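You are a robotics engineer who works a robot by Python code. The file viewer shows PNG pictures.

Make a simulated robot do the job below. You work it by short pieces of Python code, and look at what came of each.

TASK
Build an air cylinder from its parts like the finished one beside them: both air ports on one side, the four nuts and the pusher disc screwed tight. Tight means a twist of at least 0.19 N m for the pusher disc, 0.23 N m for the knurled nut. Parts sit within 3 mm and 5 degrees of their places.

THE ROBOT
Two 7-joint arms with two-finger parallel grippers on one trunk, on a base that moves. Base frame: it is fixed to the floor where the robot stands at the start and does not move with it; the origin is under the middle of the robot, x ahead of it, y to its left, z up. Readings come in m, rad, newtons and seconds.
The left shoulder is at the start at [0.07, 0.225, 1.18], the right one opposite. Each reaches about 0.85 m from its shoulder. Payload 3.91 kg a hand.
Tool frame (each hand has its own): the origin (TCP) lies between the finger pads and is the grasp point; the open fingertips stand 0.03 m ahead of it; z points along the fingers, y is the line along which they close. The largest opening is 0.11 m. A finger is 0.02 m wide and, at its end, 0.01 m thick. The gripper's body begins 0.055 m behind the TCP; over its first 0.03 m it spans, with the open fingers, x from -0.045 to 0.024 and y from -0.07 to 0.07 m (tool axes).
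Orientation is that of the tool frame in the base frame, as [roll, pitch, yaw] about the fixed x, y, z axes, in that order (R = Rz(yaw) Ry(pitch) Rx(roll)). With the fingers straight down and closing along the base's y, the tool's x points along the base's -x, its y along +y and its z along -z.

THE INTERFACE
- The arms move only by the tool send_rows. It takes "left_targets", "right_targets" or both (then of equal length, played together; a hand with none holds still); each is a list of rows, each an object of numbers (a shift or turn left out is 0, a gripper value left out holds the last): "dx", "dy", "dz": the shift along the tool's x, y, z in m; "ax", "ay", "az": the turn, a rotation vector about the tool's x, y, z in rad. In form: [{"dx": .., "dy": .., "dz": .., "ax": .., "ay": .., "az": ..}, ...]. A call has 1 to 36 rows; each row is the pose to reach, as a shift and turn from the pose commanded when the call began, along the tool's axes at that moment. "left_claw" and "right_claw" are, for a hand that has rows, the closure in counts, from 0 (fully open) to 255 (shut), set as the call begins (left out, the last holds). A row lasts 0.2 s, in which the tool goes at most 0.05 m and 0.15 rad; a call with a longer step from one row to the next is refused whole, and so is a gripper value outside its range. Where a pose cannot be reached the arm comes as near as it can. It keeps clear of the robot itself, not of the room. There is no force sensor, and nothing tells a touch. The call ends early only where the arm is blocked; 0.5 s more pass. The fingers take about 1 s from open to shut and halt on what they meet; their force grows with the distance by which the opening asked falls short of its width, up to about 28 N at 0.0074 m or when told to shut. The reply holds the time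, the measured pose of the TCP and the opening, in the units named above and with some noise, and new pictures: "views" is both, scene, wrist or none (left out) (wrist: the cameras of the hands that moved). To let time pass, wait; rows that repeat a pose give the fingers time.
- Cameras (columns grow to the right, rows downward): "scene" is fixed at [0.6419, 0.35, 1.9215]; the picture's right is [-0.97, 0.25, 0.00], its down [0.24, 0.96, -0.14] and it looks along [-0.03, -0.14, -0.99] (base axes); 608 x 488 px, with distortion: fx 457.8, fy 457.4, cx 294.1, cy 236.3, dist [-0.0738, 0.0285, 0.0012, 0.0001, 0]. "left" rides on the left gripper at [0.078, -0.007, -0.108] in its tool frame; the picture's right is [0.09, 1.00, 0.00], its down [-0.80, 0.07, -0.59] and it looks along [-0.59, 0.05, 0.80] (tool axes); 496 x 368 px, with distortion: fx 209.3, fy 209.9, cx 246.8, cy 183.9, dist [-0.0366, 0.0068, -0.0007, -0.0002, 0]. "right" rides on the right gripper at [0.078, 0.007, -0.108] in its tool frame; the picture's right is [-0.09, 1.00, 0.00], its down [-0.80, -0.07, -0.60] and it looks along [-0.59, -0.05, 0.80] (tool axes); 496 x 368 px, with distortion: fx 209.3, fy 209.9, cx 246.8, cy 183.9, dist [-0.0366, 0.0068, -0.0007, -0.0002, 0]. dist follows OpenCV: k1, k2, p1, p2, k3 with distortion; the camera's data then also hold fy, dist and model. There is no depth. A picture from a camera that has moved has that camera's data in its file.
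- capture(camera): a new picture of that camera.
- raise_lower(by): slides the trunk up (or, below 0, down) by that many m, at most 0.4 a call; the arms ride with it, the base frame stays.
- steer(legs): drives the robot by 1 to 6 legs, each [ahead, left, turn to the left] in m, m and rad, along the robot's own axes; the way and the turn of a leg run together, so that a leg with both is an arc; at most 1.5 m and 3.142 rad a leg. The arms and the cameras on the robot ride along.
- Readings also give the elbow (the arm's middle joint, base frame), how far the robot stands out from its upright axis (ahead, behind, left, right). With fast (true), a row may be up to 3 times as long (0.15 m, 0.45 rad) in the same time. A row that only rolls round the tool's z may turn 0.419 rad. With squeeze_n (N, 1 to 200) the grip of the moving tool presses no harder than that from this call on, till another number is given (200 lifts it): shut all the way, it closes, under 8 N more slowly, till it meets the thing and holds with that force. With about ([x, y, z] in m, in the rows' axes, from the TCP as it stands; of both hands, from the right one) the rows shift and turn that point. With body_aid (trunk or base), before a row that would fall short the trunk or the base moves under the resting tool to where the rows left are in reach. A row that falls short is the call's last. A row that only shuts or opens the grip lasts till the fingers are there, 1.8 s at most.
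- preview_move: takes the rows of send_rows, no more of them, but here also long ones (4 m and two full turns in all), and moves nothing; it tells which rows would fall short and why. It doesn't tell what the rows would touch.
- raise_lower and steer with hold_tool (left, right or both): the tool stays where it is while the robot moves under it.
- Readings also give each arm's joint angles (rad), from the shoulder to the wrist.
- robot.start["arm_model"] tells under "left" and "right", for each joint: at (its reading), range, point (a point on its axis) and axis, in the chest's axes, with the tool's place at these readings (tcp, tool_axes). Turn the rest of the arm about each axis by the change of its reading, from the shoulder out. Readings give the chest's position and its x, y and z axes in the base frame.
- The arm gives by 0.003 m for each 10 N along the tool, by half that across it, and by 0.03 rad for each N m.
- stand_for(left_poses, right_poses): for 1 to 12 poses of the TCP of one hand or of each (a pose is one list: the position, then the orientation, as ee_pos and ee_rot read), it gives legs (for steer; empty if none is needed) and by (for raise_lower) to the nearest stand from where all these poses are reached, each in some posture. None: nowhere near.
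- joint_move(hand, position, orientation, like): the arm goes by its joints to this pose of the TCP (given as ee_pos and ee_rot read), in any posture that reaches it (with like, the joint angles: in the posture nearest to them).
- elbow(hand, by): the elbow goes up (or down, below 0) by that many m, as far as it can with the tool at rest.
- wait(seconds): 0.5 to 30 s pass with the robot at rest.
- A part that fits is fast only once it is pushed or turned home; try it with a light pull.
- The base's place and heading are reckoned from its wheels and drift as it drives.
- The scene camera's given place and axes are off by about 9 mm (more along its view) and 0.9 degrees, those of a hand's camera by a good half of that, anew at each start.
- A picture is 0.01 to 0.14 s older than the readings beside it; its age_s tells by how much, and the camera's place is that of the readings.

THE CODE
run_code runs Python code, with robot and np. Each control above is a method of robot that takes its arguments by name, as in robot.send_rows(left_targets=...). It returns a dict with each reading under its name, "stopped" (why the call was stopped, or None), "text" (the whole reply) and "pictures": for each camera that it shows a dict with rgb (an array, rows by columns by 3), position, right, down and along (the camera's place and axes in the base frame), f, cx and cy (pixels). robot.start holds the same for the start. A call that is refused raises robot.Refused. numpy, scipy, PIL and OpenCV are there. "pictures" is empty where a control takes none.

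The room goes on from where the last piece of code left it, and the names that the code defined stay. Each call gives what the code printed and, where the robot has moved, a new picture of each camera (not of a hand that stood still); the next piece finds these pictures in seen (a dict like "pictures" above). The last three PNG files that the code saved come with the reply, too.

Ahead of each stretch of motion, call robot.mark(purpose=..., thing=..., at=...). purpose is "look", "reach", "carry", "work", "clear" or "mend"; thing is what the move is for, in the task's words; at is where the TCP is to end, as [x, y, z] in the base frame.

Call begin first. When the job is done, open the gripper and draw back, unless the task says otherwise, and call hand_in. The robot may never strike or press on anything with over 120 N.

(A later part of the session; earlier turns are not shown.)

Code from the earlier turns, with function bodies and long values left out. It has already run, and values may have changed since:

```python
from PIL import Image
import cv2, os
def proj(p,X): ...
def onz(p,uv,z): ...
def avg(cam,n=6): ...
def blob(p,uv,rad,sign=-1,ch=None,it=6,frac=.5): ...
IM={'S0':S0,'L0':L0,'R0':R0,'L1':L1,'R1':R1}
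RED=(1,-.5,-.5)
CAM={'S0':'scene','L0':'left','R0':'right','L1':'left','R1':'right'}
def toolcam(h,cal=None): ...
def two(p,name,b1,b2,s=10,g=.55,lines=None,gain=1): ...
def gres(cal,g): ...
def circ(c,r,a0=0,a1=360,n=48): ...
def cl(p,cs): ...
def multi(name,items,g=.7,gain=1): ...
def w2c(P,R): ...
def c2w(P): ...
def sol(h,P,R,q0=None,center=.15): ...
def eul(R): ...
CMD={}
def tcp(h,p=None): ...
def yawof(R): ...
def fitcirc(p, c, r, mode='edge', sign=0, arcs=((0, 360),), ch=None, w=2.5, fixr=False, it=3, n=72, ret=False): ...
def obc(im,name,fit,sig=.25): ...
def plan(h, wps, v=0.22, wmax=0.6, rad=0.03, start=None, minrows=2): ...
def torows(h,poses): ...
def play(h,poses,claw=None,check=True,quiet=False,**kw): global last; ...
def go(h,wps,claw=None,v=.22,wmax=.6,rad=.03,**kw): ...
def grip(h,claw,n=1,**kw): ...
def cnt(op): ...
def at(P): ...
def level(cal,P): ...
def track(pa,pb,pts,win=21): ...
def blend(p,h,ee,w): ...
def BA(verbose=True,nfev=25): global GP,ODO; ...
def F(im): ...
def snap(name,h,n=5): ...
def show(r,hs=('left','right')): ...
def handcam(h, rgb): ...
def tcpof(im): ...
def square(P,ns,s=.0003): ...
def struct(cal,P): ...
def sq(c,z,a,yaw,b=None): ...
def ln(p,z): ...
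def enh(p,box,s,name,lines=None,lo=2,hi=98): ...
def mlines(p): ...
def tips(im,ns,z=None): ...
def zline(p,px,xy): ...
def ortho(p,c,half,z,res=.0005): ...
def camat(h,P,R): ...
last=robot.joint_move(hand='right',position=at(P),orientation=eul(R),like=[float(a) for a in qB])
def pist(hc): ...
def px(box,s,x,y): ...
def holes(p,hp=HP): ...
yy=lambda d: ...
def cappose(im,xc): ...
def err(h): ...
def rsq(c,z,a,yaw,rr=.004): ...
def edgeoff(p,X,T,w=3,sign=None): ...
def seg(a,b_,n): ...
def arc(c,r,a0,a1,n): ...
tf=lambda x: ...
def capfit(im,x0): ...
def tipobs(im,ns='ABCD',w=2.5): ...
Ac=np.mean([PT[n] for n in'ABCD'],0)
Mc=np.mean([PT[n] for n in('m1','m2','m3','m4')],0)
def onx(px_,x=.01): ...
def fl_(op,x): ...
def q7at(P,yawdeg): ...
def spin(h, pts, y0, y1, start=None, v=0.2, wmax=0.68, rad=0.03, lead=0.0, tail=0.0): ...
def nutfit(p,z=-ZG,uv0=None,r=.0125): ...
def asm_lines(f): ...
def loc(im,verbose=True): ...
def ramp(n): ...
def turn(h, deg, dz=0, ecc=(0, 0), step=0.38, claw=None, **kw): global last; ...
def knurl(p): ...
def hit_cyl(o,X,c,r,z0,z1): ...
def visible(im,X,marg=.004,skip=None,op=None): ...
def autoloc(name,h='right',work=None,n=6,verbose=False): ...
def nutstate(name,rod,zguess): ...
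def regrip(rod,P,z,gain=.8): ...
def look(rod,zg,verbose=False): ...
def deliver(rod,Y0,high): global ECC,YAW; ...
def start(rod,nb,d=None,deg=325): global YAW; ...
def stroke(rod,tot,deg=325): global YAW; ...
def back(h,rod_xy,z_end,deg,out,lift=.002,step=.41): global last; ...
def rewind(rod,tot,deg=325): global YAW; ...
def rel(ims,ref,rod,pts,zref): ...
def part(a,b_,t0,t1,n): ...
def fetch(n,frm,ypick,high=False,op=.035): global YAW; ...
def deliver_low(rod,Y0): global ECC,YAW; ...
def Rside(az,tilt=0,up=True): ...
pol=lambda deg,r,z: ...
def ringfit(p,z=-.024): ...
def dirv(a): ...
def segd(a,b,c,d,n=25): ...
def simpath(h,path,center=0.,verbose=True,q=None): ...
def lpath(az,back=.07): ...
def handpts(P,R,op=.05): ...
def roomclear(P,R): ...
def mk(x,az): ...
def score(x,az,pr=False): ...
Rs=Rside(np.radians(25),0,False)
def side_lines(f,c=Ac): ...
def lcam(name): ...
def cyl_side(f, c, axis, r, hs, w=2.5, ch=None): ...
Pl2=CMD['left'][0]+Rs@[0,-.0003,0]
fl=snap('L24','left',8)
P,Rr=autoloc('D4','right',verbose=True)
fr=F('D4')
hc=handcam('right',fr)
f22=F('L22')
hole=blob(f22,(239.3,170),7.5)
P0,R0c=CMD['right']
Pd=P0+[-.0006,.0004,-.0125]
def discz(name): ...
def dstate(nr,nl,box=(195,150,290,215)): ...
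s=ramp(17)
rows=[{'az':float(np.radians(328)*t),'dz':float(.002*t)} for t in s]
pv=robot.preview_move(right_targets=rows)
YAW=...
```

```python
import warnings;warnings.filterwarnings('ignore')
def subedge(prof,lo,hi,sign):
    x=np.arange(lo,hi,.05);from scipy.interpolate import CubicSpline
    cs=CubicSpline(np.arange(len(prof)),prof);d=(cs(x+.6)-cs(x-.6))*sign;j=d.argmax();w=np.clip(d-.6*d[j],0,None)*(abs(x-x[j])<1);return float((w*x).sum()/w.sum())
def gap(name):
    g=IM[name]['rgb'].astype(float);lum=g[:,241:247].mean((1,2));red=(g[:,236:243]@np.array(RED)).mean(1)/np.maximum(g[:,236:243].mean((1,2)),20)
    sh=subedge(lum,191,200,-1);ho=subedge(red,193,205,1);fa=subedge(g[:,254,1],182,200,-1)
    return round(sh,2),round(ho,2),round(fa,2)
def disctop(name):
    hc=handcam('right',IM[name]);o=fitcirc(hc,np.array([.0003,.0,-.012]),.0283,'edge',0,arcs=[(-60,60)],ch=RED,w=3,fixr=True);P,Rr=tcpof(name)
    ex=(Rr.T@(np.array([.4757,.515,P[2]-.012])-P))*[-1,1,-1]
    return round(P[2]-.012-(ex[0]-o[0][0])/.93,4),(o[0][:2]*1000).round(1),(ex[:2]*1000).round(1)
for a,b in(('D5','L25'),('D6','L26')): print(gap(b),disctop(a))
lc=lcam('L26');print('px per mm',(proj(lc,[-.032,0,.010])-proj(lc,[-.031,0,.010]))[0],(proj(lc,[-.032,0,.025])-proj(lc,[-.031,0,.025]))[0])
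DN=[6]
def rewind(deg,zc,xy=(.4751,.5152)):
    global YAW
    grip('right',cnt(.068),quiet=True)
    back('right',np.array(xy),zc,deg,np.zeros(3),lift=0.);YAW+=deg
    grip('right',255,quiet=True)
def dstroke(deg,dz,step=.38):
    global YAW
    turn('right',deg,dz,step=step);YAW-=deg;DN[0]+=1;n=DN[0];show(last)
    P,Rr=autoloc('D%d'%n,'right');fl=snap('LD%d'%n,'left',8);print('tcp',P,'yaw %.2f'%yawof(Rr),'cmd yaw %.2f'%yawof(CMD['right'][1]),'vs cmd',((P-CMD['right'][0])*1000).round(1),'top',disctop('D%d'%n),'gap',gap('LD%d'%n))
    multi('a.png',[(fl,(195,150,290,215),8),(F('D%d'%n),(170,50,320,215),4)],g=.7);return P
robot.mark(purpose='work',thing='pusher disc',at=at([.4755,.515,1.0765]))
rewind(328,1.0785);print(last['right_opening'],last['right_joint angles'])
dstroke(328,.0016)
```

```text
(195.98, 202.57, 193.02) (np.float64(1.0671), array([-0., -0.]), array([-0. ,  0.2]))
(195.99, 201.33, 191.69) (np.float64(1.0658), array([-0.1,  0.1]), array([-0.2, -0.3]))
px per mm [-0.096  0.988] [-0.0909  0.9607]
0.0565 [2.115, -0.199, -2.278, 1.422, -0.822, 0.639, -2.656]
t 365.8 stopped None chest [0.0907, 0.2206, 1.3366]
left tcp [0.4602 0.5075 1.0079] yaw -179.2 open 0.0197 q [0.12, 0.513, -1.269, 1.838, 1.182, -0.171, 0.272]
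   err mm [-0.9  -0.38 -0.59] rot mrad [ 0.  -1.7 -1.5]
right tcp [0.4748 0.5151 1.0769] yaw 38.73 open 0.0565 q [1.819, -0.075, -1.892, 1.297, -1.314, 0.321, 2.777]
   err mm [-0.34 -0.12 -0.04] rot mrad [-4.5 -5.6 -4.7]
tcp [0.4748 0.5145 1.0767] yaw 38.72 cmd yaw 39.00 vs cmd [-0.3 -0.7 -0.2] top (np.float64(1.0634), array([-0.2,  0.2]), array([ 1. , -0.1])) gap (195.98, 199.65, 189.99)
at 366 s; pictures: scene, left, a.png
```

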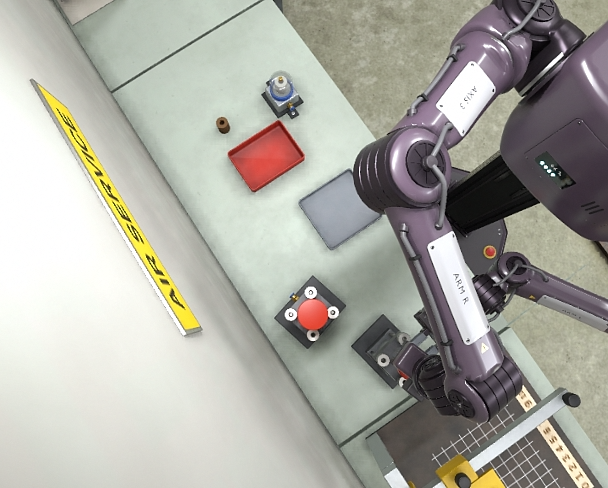

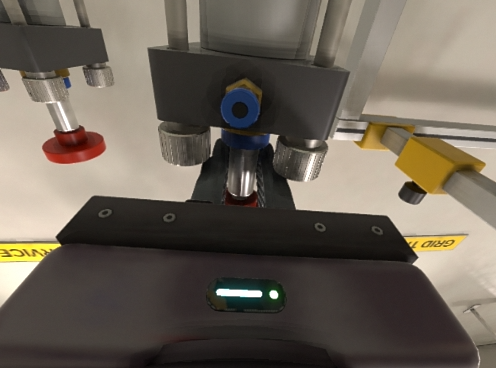

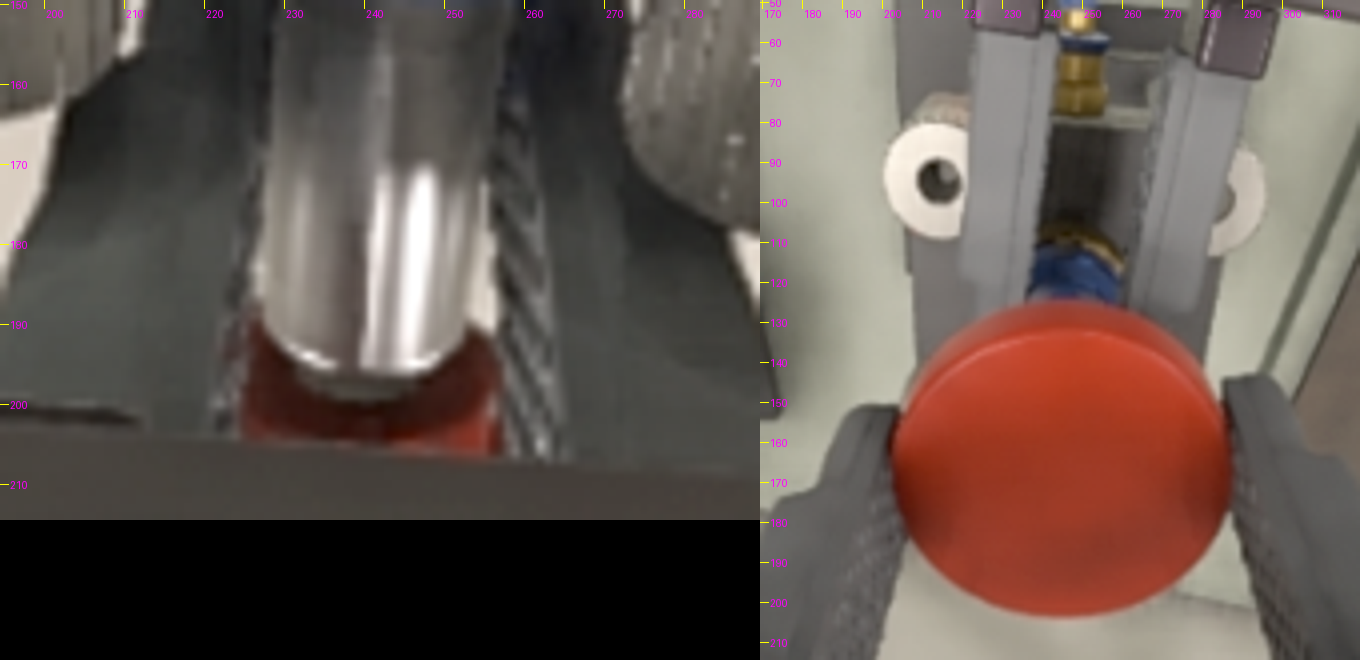

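```python
for k in range(2):
    zc=CMD['right'][0][2]
    robot.mark(purpose='work',thing='pusher disc',at=at([.4755,.515,zc-.0016]))
    rewind(338,zc,(.4754,.5154));print(last['right_opening'],last['right_joint angles'])
    g0=gap('LD%d'%DN[0]);dstroke(338,.0016);g1=gap('LD%d'%DN[0])
    if g0[2]-g1[2]<1.2 or last['stopped']: print('short advance');break
```

```text
0.0565 [2.161, -0.23, -2.342, 1.445, -0.712, 0.667, -2.758]
t 375.4 stopped None chest [0.0922, 0.221, 1.3384]
left tcp [0.4607 0.5075 1.008 ] yaw -44.5 open 0.0197 q [0.12, 0.51, -1.269, 1.829, 1.18, -0.169, 0.278]
   err mm [-0.47 -0.36 -0.47] rot mrad [ 0.9  0.9 -1.2]
right tcp [0.4761 0.5151 1.075 ] yaw 38.73 open 0.0565 q [1.819, -0.08, -1.911, 1.29, -1.297, 0.335, 2.775]
   err mm [ 0.67 -0.28 -0.3 ] rot mrad [-8.3  2.1 -4.7]
tcp [0.4758 0.5148 1.0747] yaw 38.72 cmd yaw 39.00 vs cmd [ 0.4 -0.6 -0.6] top (np.float64(1.0625), array([0. , 0.2]), array([0.2, 0.3])) gap (195.92, 202.66, 188.23)
0.0567 [2.149, -0.225, -2.337, 1.44, -0.723, 0.658, -2.772]
t 385.0 stopped None chest [0.091, 0.2204, 1.34]
left tcp [0.4603 0.5077 1.008 ] yaw 153.67 open 0.0197 q [0.119, 0.51, -1.269, 1.827, 1.18, -0.168, 0.281]
   err mm [-0.82 -0.18 -0.5 ] rot mrad [-1.2 -2.4 -0.4]
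right tcp [0.4754 0.5152 1.0742] yaw 38.97 open 0.0567 q [1.817, -0.079, -1.913, 1.297, -1.288, 0.33, 2.777]
   err mm [ 0.04 -0.22  0.5 ] rot mrad [-4.1 -1.1 -0.5]
tcp [0.4752 0.515  1.0735] yaw 38.97 cmd yaw 39.00 vs cmd [-0.2 -0.4 -0.2] top (np.float64(1.0606), array([-0.4,  0.2]), array([ 0.4, -0.2])) gap (195.94, 201.17, 186.56)
at 385 s; pictures: scene, right, left, a.png
```

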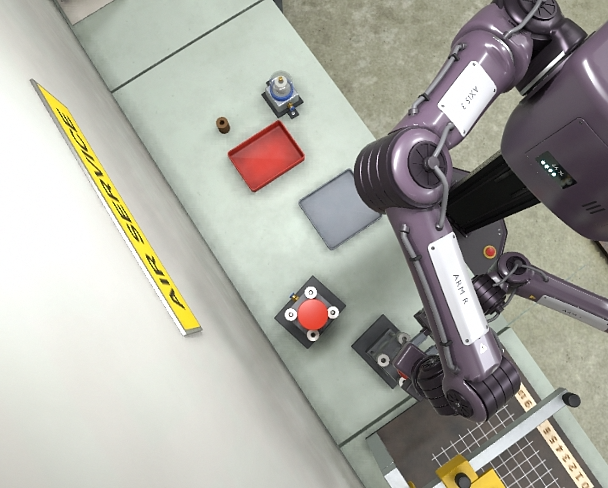

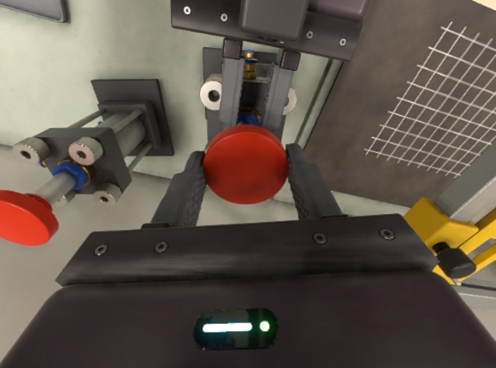

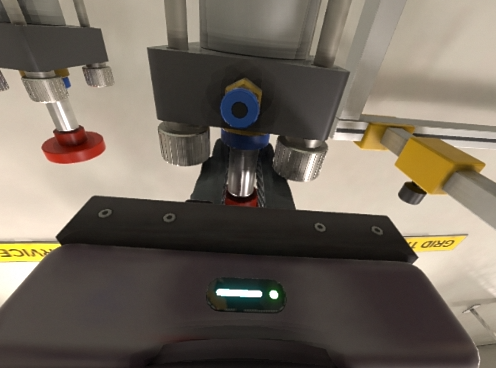

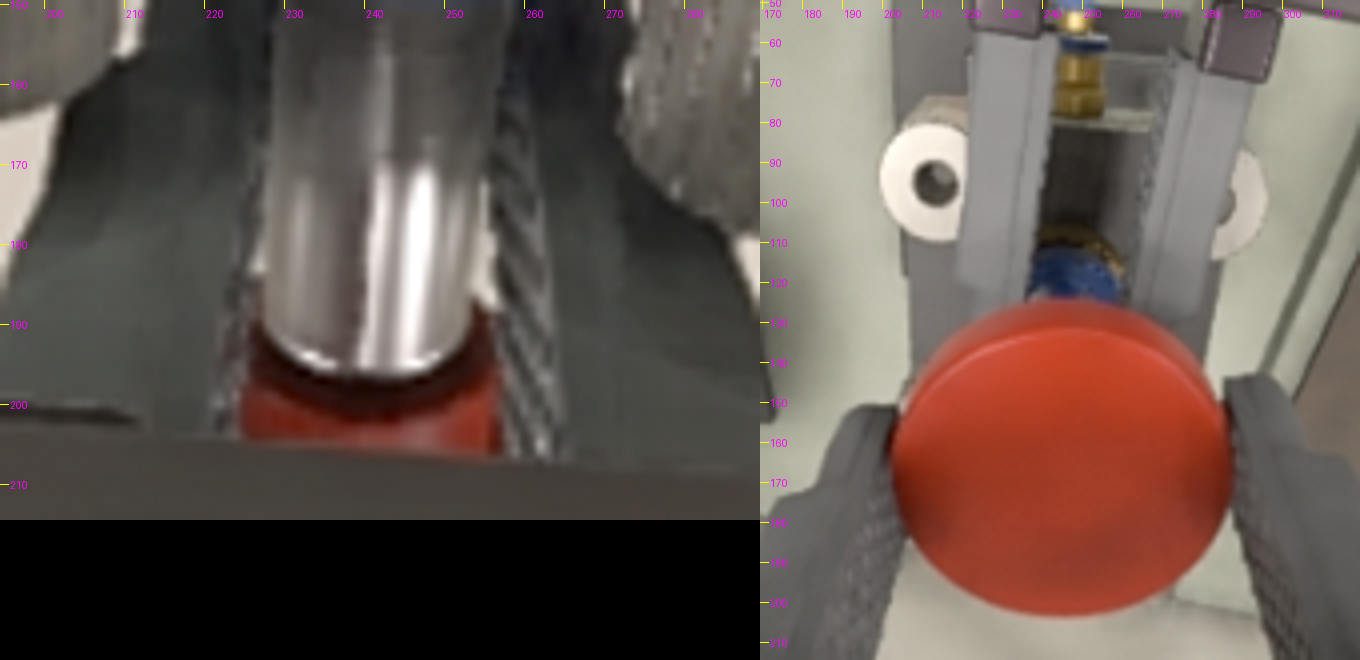

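```python
def rewind(deg,zc,xy=(.4754,.5154),sq=16):
    global YAW
    grip('right',cnt(.068),quiet=True)
    back('right',np.array(xy),zc,deg,np.zeros(3),lift=0.);YAW+=deg
    grip('right',255,quiet=True,squeeze_n=sq)
def lshift(a,b):
    # turn of the left hand between two of its pictures, from far background
    out=[]
    for box in((0,20,125,170),(345,20,490,200)):
        A,B=[IM[k]['rgb'].astype(np.float32).mean(2)[box[1]:box[3],box[0]:box[2]] for k in(a,b)]
        Wm=np.eye(2,3,dtype=np.float32);cv2.findTransformECC(A,B,Wm,cv2.MOTION_TRANSLATION,(3,60,1e-6),None,3);out.append(Wm[:,2].round(2).tolist())
    return out
zc=CMD['right'][0][2]
robot.mark(purpose='work',thing='pusher disc',at=at([.4755,.515,zc-.0015]))
rewind(338,zc);print(last['right_opening'],last['left_opening'],last['right_joint angles'])
dstroke(338,.0015)
for n in range(7,DN[0]+1): print(n,lshift('L26','LD%d'%n))
```

```text
0.0569 0.0197 [2.145, -0.23, -2.339, 1.436, -0.724, 0.66, -2.77]
t 395.4 stopped None chest [0.0925, 0.2207, 1.3366]
left tcp [0.4605 0.5077 1.0087] yaw -118.95 open 0.0195 q [0.122, 0.518, -1.269, 1.841, 1.176, -0.173, 0.272]
   err mm [-0.67 -0.21  0.25] rot mrad [ 1.5 -0.8 -6. ]
right tcp [0.4767 0.5158 1.0728] yaw 39.1 open 0.0567 q [1.815, -0.077, -1.899, 1.299, -1.302, 0.316, 2.772]
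   err mm [1.28 0.44 0.63] rot mrad [-1.7 -8.6  1.7]
tcp [0.4763 0.5155 1.0723] yaw 39.09 cmd yaw 39.00 vs cmd [0.9 0.1 0.1] top (np.float64(1.0591), array([-2. ,  0.1]), array([-0.8,  0.1])) gap (196.9, 201.49, 186.74)
7 [[0.5099999904632568, 0.20999999344348907], [0.3400000035762787, -0.3700000047683716]]
8 [[0.550000011920929, 0.5400000214576721], [0.7599999904632568, -0.2199999988079071]]
9 [[0.12999999523162842, -0.029999999329447746], [0.1599999964237213, -0.11999999731779099]]
10 [[1.2100000381469727, -0.18000000715255737], [2.3399999141693115, -0.10999999940395355]]
at 395 s; pictures: scene, left, a.png
```

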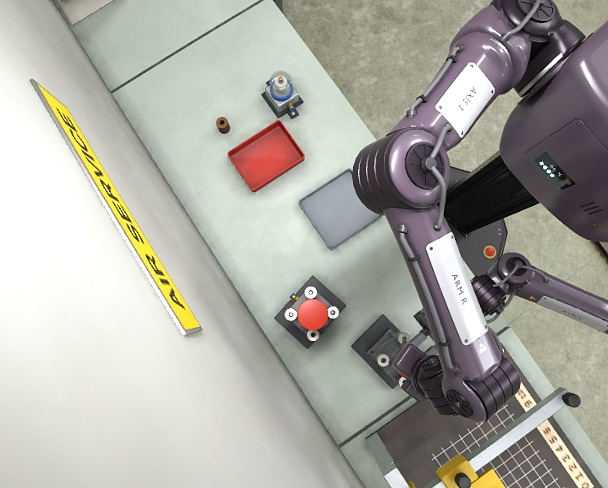

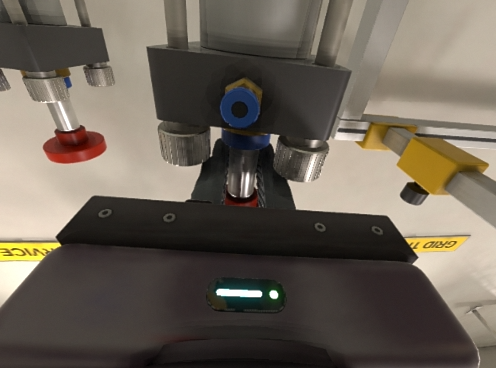

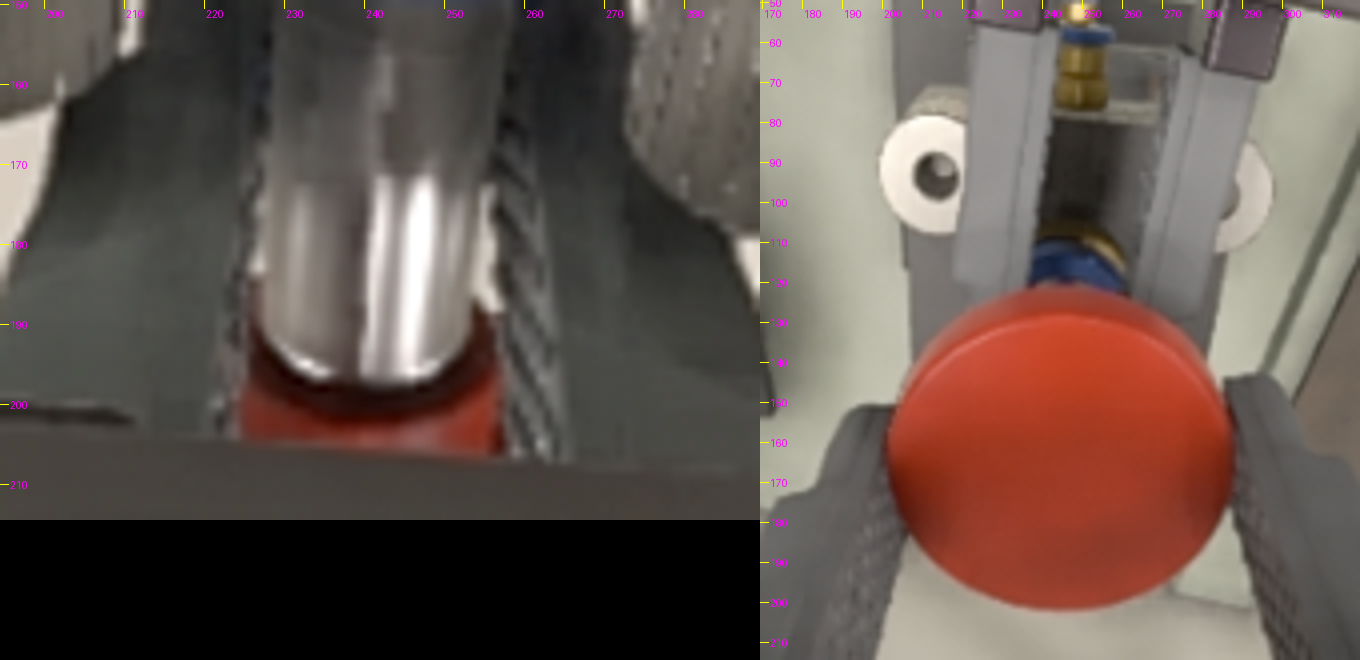

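```python
def shift(a,b,box,mode=cv2.MOTION_TRANSLATION):
    A,B=[IM[k]['rgb'].astype(np.float32).mean(2)[box[1]:box[3],box[0]:box[2]] for k in(a,b)]
    Wm=np.eye(2,3,dtype=np.float32);cv2.findTransformECC(A,B,Wm,mode,(3,80,1e-6),None,1);return Wm[:,2].astype(float).round(2).tolist()
bx={'modelcap':(5,20,115,90),'modeldisc':(38,120,110,168),'port':(215,75,270,128),'nutA':(155,115,200,165),'nutD':(285,135,335,180),'capL':(140,35,200,70),'capR':(300,55,355,90),'yellow':(395,130,480,195),'ring':(228,128,262,152),'shoulder':(230,188,250,199),'body':(90,200,190,230)}
snap('LX','left',8)
for b in('LD7','LD8','LD9','LD10','LX'): print(b,{k:shift('L26',b,v) for k,v in bx.items()})
for n in(7,8,9,10): loc('D%d'%n)
multi('a.png',[(F('D9'),(150,0,370,215),3),(F('D10'),(150,0,370,215),3)],g=.7)
multi('b.png',[(F('LD9'),(140,30,360,215),3),(F('LD10'),(140,30,360,215),3)],g=.7)
```

```text
LD7 {'modelcap': [0.48, 0.27], 'modeldisc': [0.58, 0.11], 'port': [0.37, 0.11], 'nutA': [0.54, 0.2], 'nutD': [0.21, -0.06], 'capL': [0.45, 0.37], 'capR': [0.12, 0.08], 'yellow': [0.41, -0.39], 'ring': [-0.25, -0.13], 'shoulder': [0.14, 0.03], 'body': [0.01, 0.01]}
LD8 {'modelcap': [0.53, 0.6], 'modeldisc': [0.56, 0.51], 'port': [0.5, 0.07], 'nutA': [0.49, 0.31], 'nutD': [0.64, -0.02], 'capL': [0.31, 0.27], 'capR': [0.59, -0.11], 'yellow': [0.85, -0.22], 'ring': [-0.1, 0.12], 'shoulder': [0.01, -0.0], 'body': [0.0, -0.0]}
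LD9 {'modelcap': [0.12, -0.02], 'modeldisc': [0.15, -0.04], 'port': [0.05, 0.04], 'nutA': [0.08, 0.0], 'nutD': [0.11, 0.01], 'capL': [0.05, 0.06], 'capR': [0.07, 0.04], 'yellow': [0.2, -0.1], 'ring': [-0.05, 0.05], 'shoulder': [-0.06, -0.01], 'body': [-0.01, 0.0]}
LD10 {'modelcap': [1.17, -0.21], 'modeldisc': [1.27, -0.22], 'port': [0.07, -0.31], 'nutA': [0.03, -0.05], 'nutD': [1.26, 0.1], 'capL': [-0.28, -0.64], 'capR': [1.61, -0.81], 'yellow': [2.48, -0.05], 'ring': [-0.11, 0.03], 'shoulder': [-0.05, 0.95], 'body': [-0.0, -0.02]}
LX {'modelcap': [1.17, -0.21], 'modeldisc': [1.27, -0.22], 'port': [0.07, -0.31], 'nutA': [0.04, -0.04], 'nutD': [1.27, 0.1], 'capL': [-0.27, -0.64], 'capR': [1.61, -0.82], 'yellow': [2.48, -0.05], 'ring': [-0.13, 0.04], 'shoulder': [-0.04, 0.95], 'body': [-0.01, -0.01]}
D7 dp [ 0.1 -0.5 -0.2 -0.2  0.2 -0.2] {'NA': [-0.3, 0.1], 'm1': [-0.0, -0.2], 'm2': [-0.1, -0.1], 'm3': [0.4, -0.1]}
D8 dp [-0.3 -0.3 -0.3 -0.1  0.4 -0.2] {'NA': [-0.1, -0.1], 'm1': [0.1, -0.2], 'm2': [0.0, -0.1]}
D9 dp [-0.2 -0.2 -0.6  0.1  0.6 -0.1] {'NA': [-0.2, -0.0], 'm1': [0.3, -0.3], 'm2': [0.1, -0.2]}
D10 dp [-0.3 -0.4 -0.5 -0.1  0.6 -0.1] {'NA': [-0.2, -0.1], 'm1': [-0.0, -0.2], 'm2': [0.1, -0.1], 'm3': [0.4, -0.2]}
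at 395 s; pictures: a.png, b.png
```

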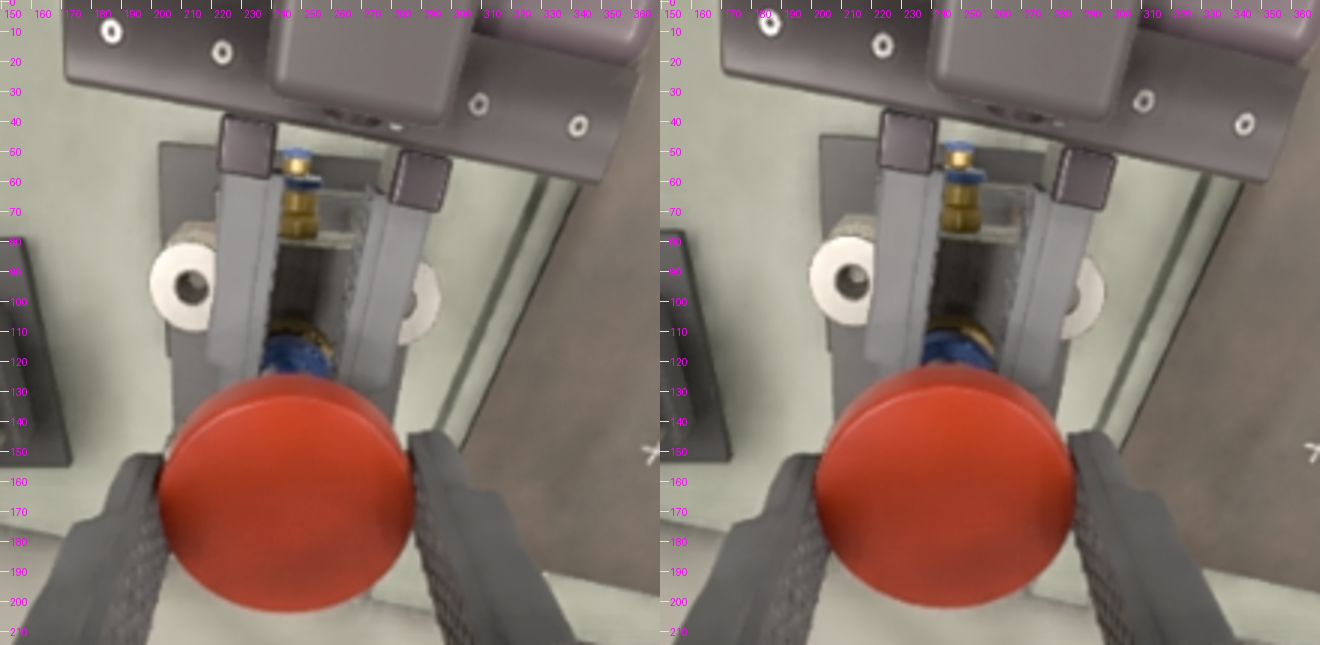

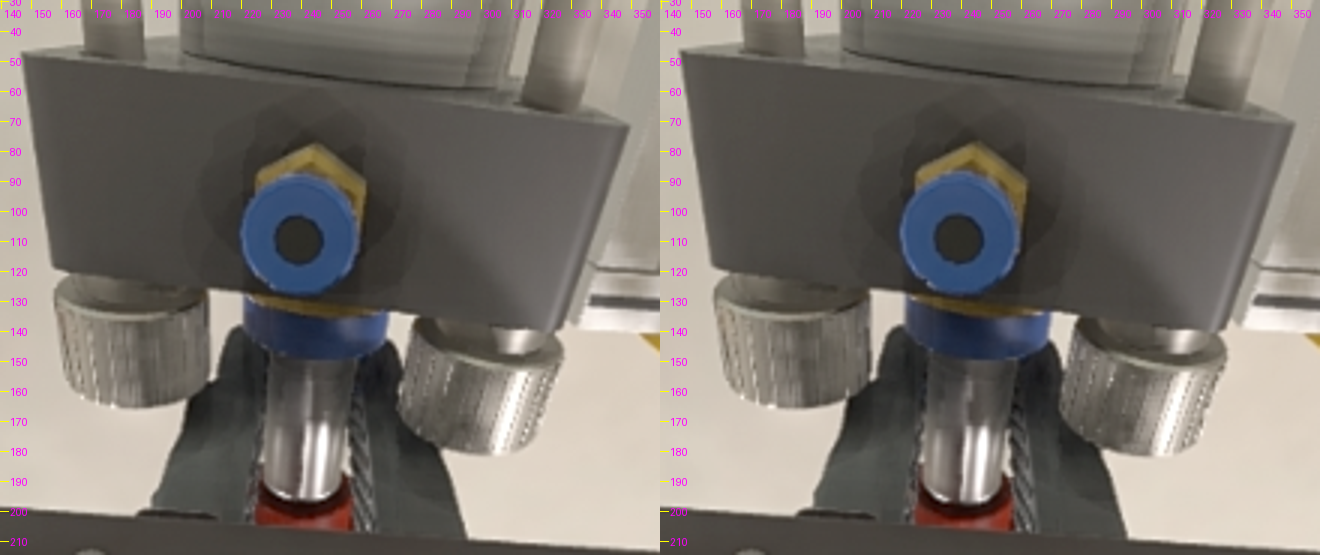

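```python
zc=CMD['right'][0][2]
robot.mark(purpose='work',thing='pusher disc',at=at([.4755,.515,zc-.0005]))
rewind(75,zc,(.4750,.5150),sq=200);print(last['right_opening'],last['left_opening'],last['right_joint angles'])
snap('LY','left',8);print('before',gap('LY'),{k:shift('L26','LY',v) for k,v in bx.items()});show(last)
P,Rr=autoloc('DY','right',verbose=True);print(P,yawof(Rr),yawof(CMD['right'][1]),disctop('DY'))
dstroke(60,.0005,step=.14)
b='LD%d'%DN[0];print('after',{k:shift('L26',b,v) for k,v in bx.items()})
```

```text
0.0565 0.0194 [1.979, -0.133, -2.121, 1.372, -1.049, 0.51, 1.611]
before (196.89, 201.6, 186.68) {'modelcap': [-0.15, 0.16], 'modeldisc': [0.12, 0.38], 'port': [0.74, -0.2], 'nutA': [0.03, 0.13], 'nutD': [1.56, 0.04], 'capL': [-0.17, -0.56], 'capR': [1.83, -0.77], 'yellow': [1.6, -0.47], 'ring': [-0.17, 0.18], 'shoulder': [0.01, 0.89], 'body': [-0.02, 0.0]}
t 398.9 stopped None chest [0.0922, 0.2198, 1.3362]
left tcp [0.4606 0.5084 1.008 ] yaw -125.54 open 0.0194 q [0.122, 0.511, -1.269, 1.836, 1.18, -0.175, 0.271]
   err mm [-0.49  0.58 -0.46] rot mrad [ 1.4 -1.   0.2]
right tcp [0.4751 0.5144 1.0726] yaw 114.12 open 0.0565 q [1.979, -0.133, -2.121, 1.372, -1.049, 0.51, 1.611]
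   err mm [ 0.07 -0.62  0.37] rot mrad [-3.   0.4  2.2]
DY dp [ 0.2  0.2  0.1  0.2 -0.1 -0. ] {'NA': [-0.0, -0.0], 'NB': [-0.1, 0.1]}
[0.4753 0.5146 1.0726] 114.1245739516815 114.00000000000001 (np.float64(1.06), array([-0.3,  0.1]), array([ 0.2, -0.6]))
t 401.1 stopped None chest [0.0919, 0.2198, 1.3364]
left tcp [0.4596 0.5076 1.0078] yaw -156.42 open 0.0193 q [0.122, 0.517, -1.269, 1.838, 1.176, -0.171, 0.276]
   err mm [-1.57 -0.25 -0.74] rot mrad [ 0.6 -1.3 -5.3]
right tcp [0.4762 0.5146 1.0726] yaw 54.44 open 0.0565 q [1.84, -0.079, -1.936, 1.311, -1.262, 0.354, 2.522]
   err mm [ 1.18 -0.43  0.87] rot mrad [0.2 0.7 7.7]
tcp [0.4758 0.5146 1.0722] yaw 54.46 cmd yaw 54.00 vs cmd [ 0.8 -0.4  0.5] top (np.float64(1.0592), array([-0.7,  0.2]), array([0.3, 0.3])) gap (196.54, 201.19, 186.55)
after {'modelcap': [1.63, -0.14], 'modeldisc': [1.54, -0.38], 'port': [-0.1, -0.33], 'nutA': [0.35, -0.32], 'nutD': [0.43, -0.11], 'capL': [0.37, -0.16], 'capR': [0.42, -0.28], 'yellow': [1.52, 0.12], 'ring': [-0.01, -0.18], 'shoulder': [-0.19, 0.37], 'body': [0.07, 0.01]}
at 401 s; pictures: scene, right, left, a.png
```

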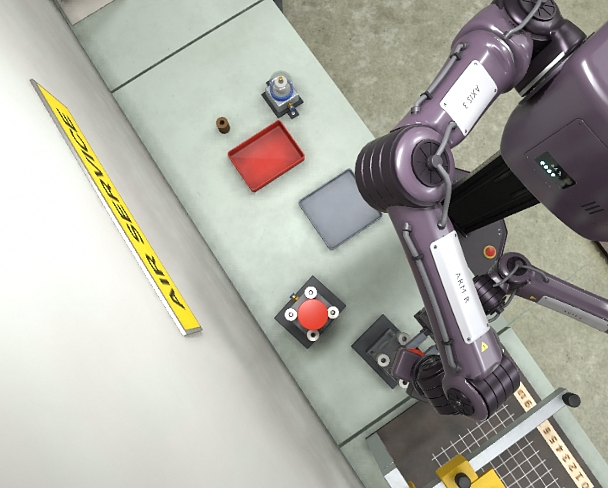

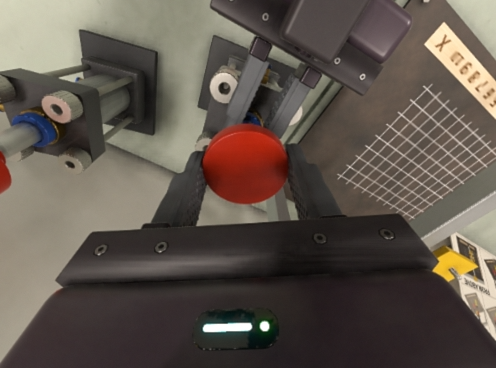

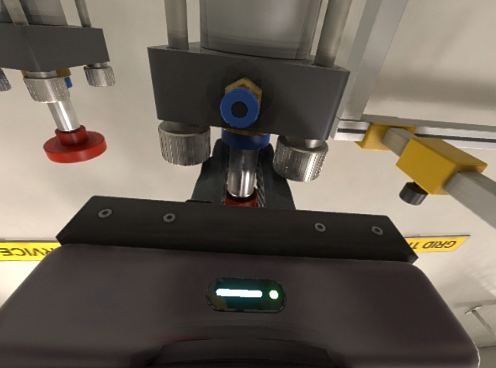

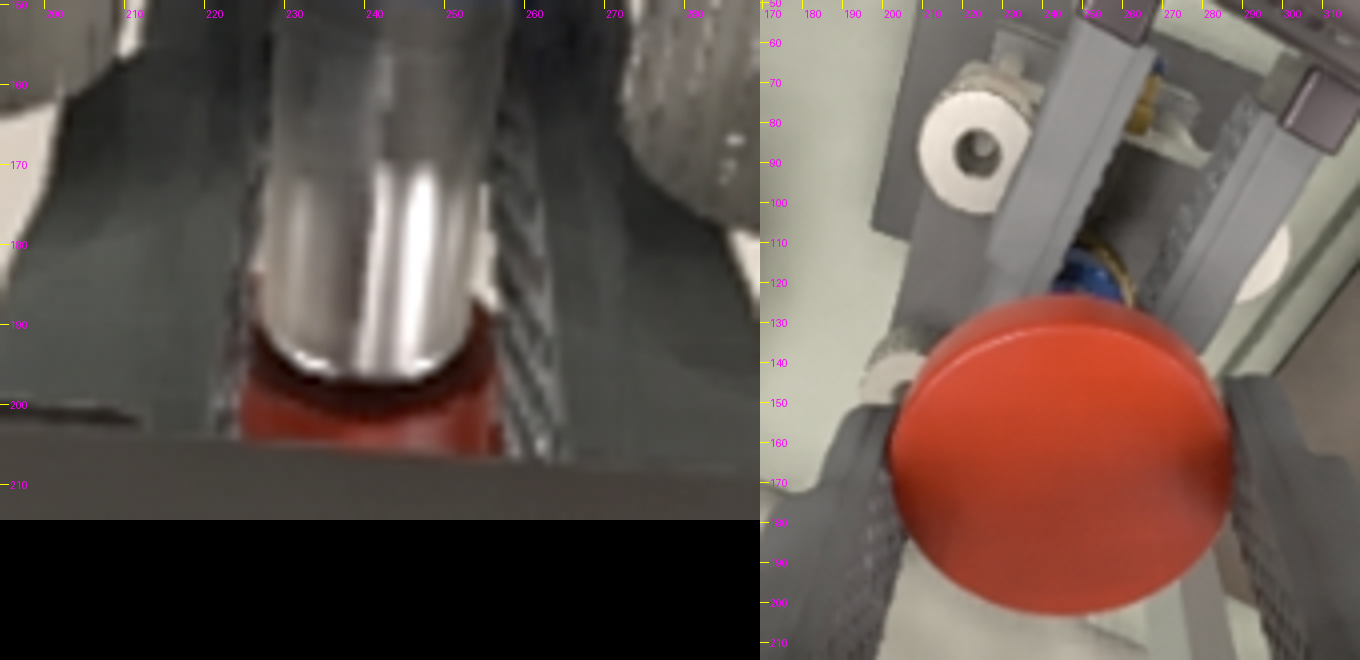

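```python
snap('LZ','left',12)
def near_edge_z(f,c,r,z0,ch,sign,span=.004,half=25):
    # height of the near edge of a circle (centre c, radius r)
    a0=np.degrees(np.arctan2(*(f['position'][:2]-c[:2])[::-1]));a=np.radians(np.linspace(a0-half,a0+half,11));zs=np.arange(z0-span,z0+span,.00005)
    g=f['rgb'].astype(np.float32)@np.array(ch,np.float32);pr=[]
    for z in zs:
        q=proj(f,np.c_[c[0]+r*np.cos(a),c[1]+r*np.sin(a),np.full(len(a),z)]).astype(np.float32);pr.append(cv2.remap(g,q[:,:1],q[:,1:],cv2.INTER_CUBIC).mean())
    pr=np.array(pr);d=(pr[16:]-pr[:-16])*sign;zz=zs[8:-8];j=d.argmax();w=np.clip(d-.6*d[j],0,None)*(abs(zz-zz[j])<.001);return round(float((w*zz).sum()/w.sum()),5)
G_=(0,1,0);R_=(1,0,0)
for nm in('L22','LZ'):
    f=F(nm)
    for who,c in(('model',np.array(Mc[:2])),('mine',np.array([.4755,.515]))):
        if nm=='L22' and who=='mine': 
            print(nm,who,'shoulder',near_edge_z(f,c,.0098,1.033,G_,-1,.003),'ring top',near_edge_z(f,c,.015,.991,R_,1,.003));continue
        cc,r,_=cyl_side(f,[*c,1.015],[0,0,1],.0098,np.linspace(-.005,.012,7),w=3)
        if who=='model': 
            c=cc[:2];print('  rod r',r,'hub r',cyl_side(f,[*c,1.040],[0,0,1],.0135,np.linspace(-.003,.003,4),w=2,ch=G_)[1])
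        print(nm,who,'shoulder',near_edge_z(f,c,.0098,1.033,G_,-1,.004),'hub edge',near_edge_z(f,c,.0135,1.034,R_,1,.004),'ring top',near_edge_z(f,c,.015,.991,R_,1,.003) if who=='mine' else '', 'disc top',near_edge_z(f,c,.0283,1.06,G_,1,.004) if who=='model' else '')
multi('a.png',[(F('LZ'),(35,100,115,170),8),(F('LZ'),(215,170,270,215),12)],g=.7)
```

```text
rod r 0.00982191690536233 hub r 0.013623867760273533
L22 model shoulder 1.03378 hub edge 1.03565 ring top  disc top 1.0618
L22 mine shoulder 1.03349 ring top 0.99206
  rod r 0.0098672272057145 hub r 0.013489335095343304
LZ model shoulder 1.03333 hub edge 1.03481 ring top  disc top 1.06115
LZ mine shoulder 1.03348 hub edge 1.0354 ring top 0.99175 disc top
at 401 s; pictures: a.png
```

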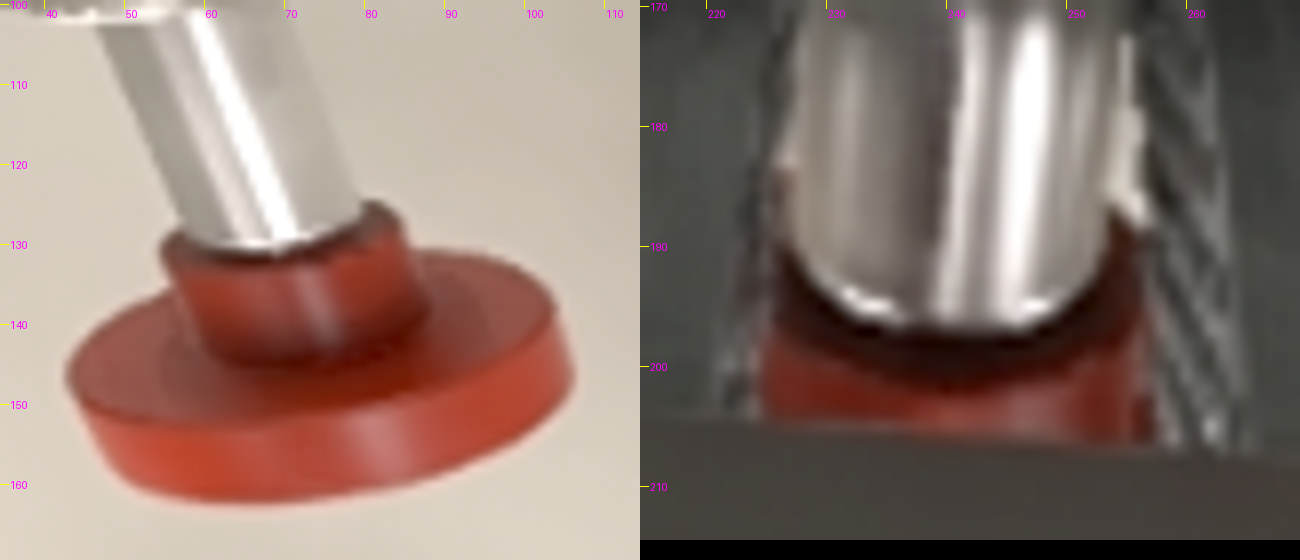

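```python
PL,RL=CMD['left'];PR,RR=CMD['right']
endL=PL-.115*dirv(25)+[0,0,.012];endR=np.array([.45,.41,1.185])
pl=plan('left',[(PL-.06*dirv(25)+[0,0,.001],RL),(endL,RL)],v=.1,rad=.02);pr=plan('right',[(PR+[0,0,.075],RR),(endR,RR)],v=.16,rad=.035)
n=max(len(pl),len(pr));pl+=[pl[-1]]*(n-len(pl));pr+=[pr[-1]]*(n-len(pr))
pv=robot.preview_move(left_targets=torows('left',pl),right_targets=torows('right',pr));print(n,pv['text'])
simpath('left',pl[-1:],0.)
if 'every row is in reach' in pv['text']:
    robot.mark(purpose='clear',thing='pusher disc and piston rod',at=at(endR))
    last=robot.send_rows(left_targets=[{}],right_targets=[{}],left_claw=cnt(.045),right_claw=cnt(.078));print(last['left_opening'],last['right_opening'])
    if last['left_opening']>.035 and last['right_opening']>.068:
        last=robot.send_rows(left_targets=torows('left',pl),right_targets=torows('right',pr));CMD['left']=pl[-1];CMD['right']=pr[-1];show(last)
        fl=snap('LF','left',10);fr=snap('RF','right',10);IM['SF']=avg('scene',8);CAM['SF']='scene'
        Image.fromarray(fl['rgb']).resize((1240,920),Image.BICUBIC).save('a.png');Image.fromarray(fr['rgb']).resize((1240,920),Image.BICUBIC).save('b.png')
```

```text
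8 every row is in reach
[-0.08  0.6  -1.43  2.05  1.38  0.02  0.13] e0.000 el [-0.05  0.57  1.08] w5 [0.12 0.35 1.02] wr [0.18 0.38 1.02] [0.246 0.231 0.266 0.232]
0.0443 0.0783
t 404.5 stopped None chest [0.0909, 0.2197, 1.3372]
left tcp [0.3569 0.4586 1.0202] yaw 74.24 open 0.0443 q [-0.243, 0.567, -1.241, 2.068, 1.23, 0.094, 0.086]
   err mm [ 0.03 -0.68 -0.29] rot mrad [-2.1  0.6 -2.4]
right tcp [0.4504 0.4092 1.1846] yaw 53.85 open 0.0783 q [2.206, 0.25, -1.892, 1.857, -1.244, 0.545, 2.733]
   err mm [ 0.43 -0.75 -0.36] rot mrad [ 0.1  0.1 -2.6]
at 404 s; pictures: scene, right, left, a.png, b.png
```

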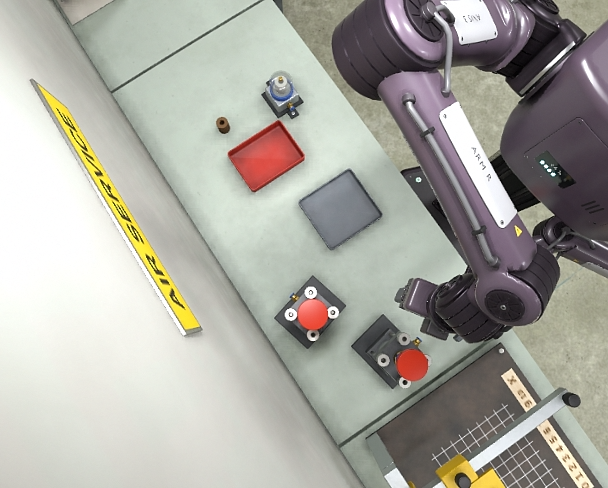

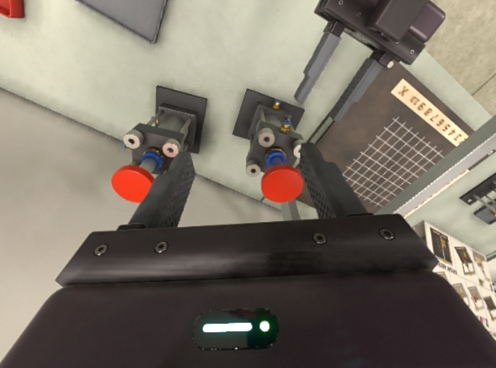

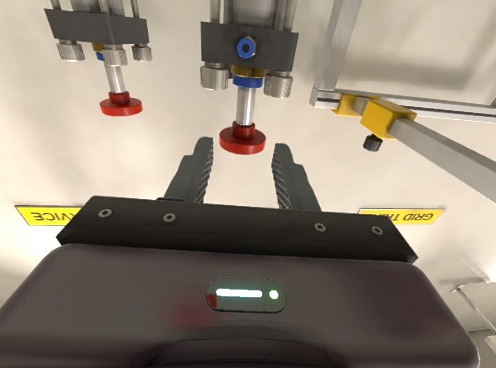

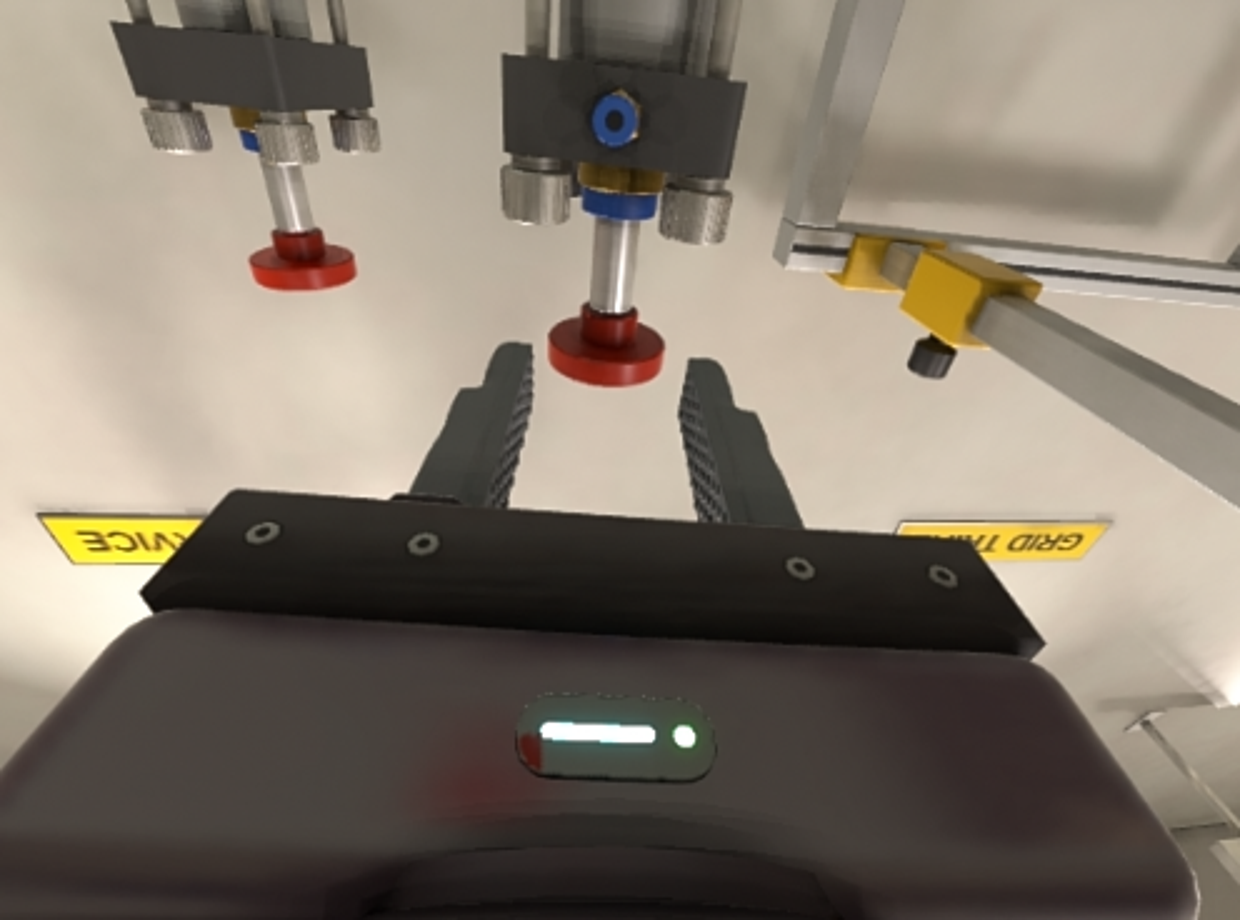

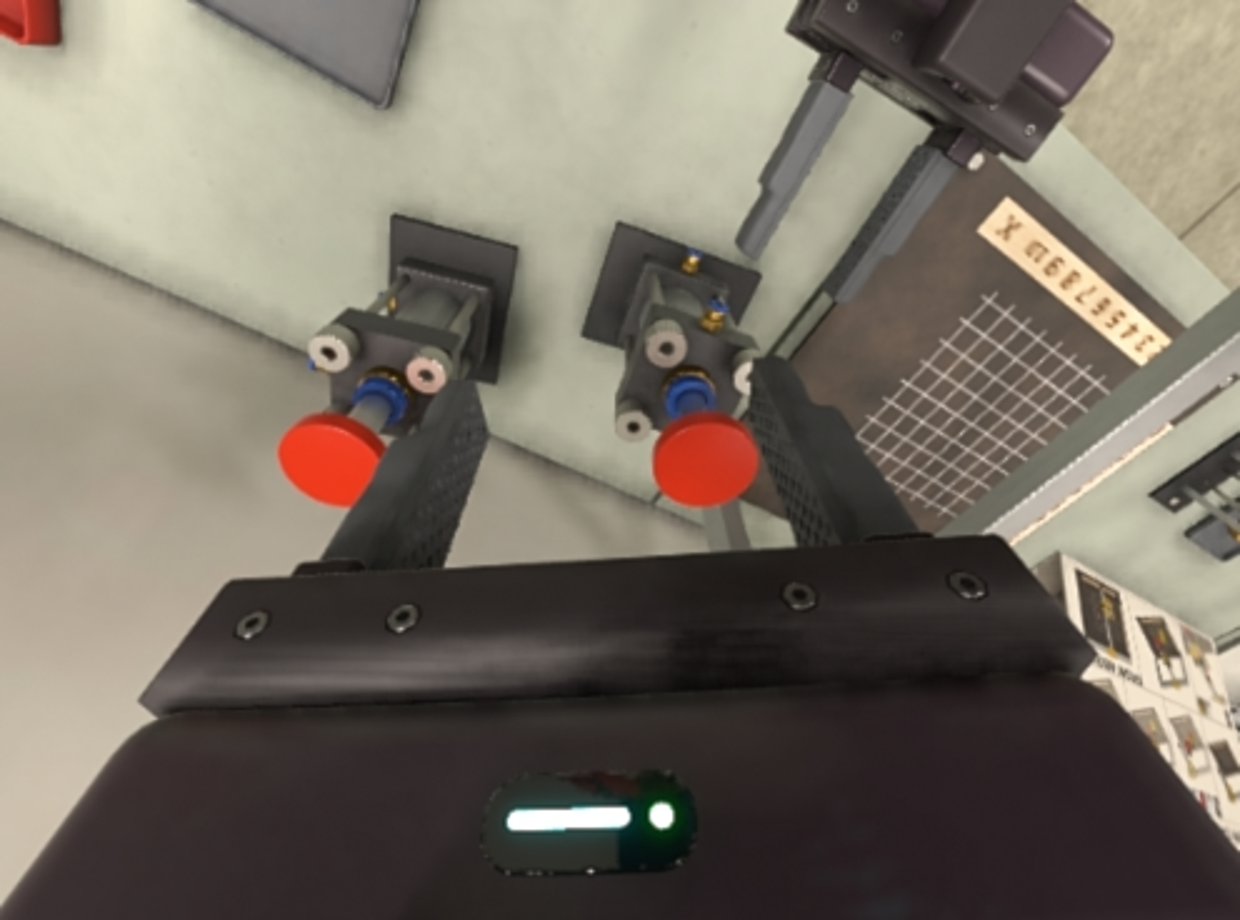

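```python
f=F('LF')
for who,c in(('model',np.array(Mc[:2])),('mine',np.array([.4755,.515]))):
    cc,r,_=cyl_side(f,[*c,1.015],[0,0,1],.0098,np.linspace(-.005,.012,7),w=3);c=cc[:2]
    print(who,'shoulder',near_edge_z(f,c,.0098,1.033,G_,-1,.005),'hub edge',near_edge_z(f,c,.0135,1.035,R_,1,.004),'disc top',near_edge_z(f,c,.0283,1.061,G_,1,.005))
a,b=[Image.fromarray(IM[k]['rgb']).crop((170,40,520,440)).resize((700,800),Image.BICUBIC) for k in('S0','SF')];o=Image.new('RGB',(1400,800));o.paste(a,(0,0));o.paste(b,(700,0));o.save('a.png')
multi('b.png',[(f,(35,0,165,125),5),(f,(190,0,310,160),5)],g=.7)
multi('c.png',[(F('RF'),(105,80,215,205),6),(F('RF'),(225,80,335,205),6)],g=.7)
```

```text
model shoulder 1.0338 hub edge 1.03585 disc top 1.06155
mine shoulder 1.03349 hub edge 1.03489 disc top 1.06143
at 404 s; pictures: a.png, b.png, c.png
```

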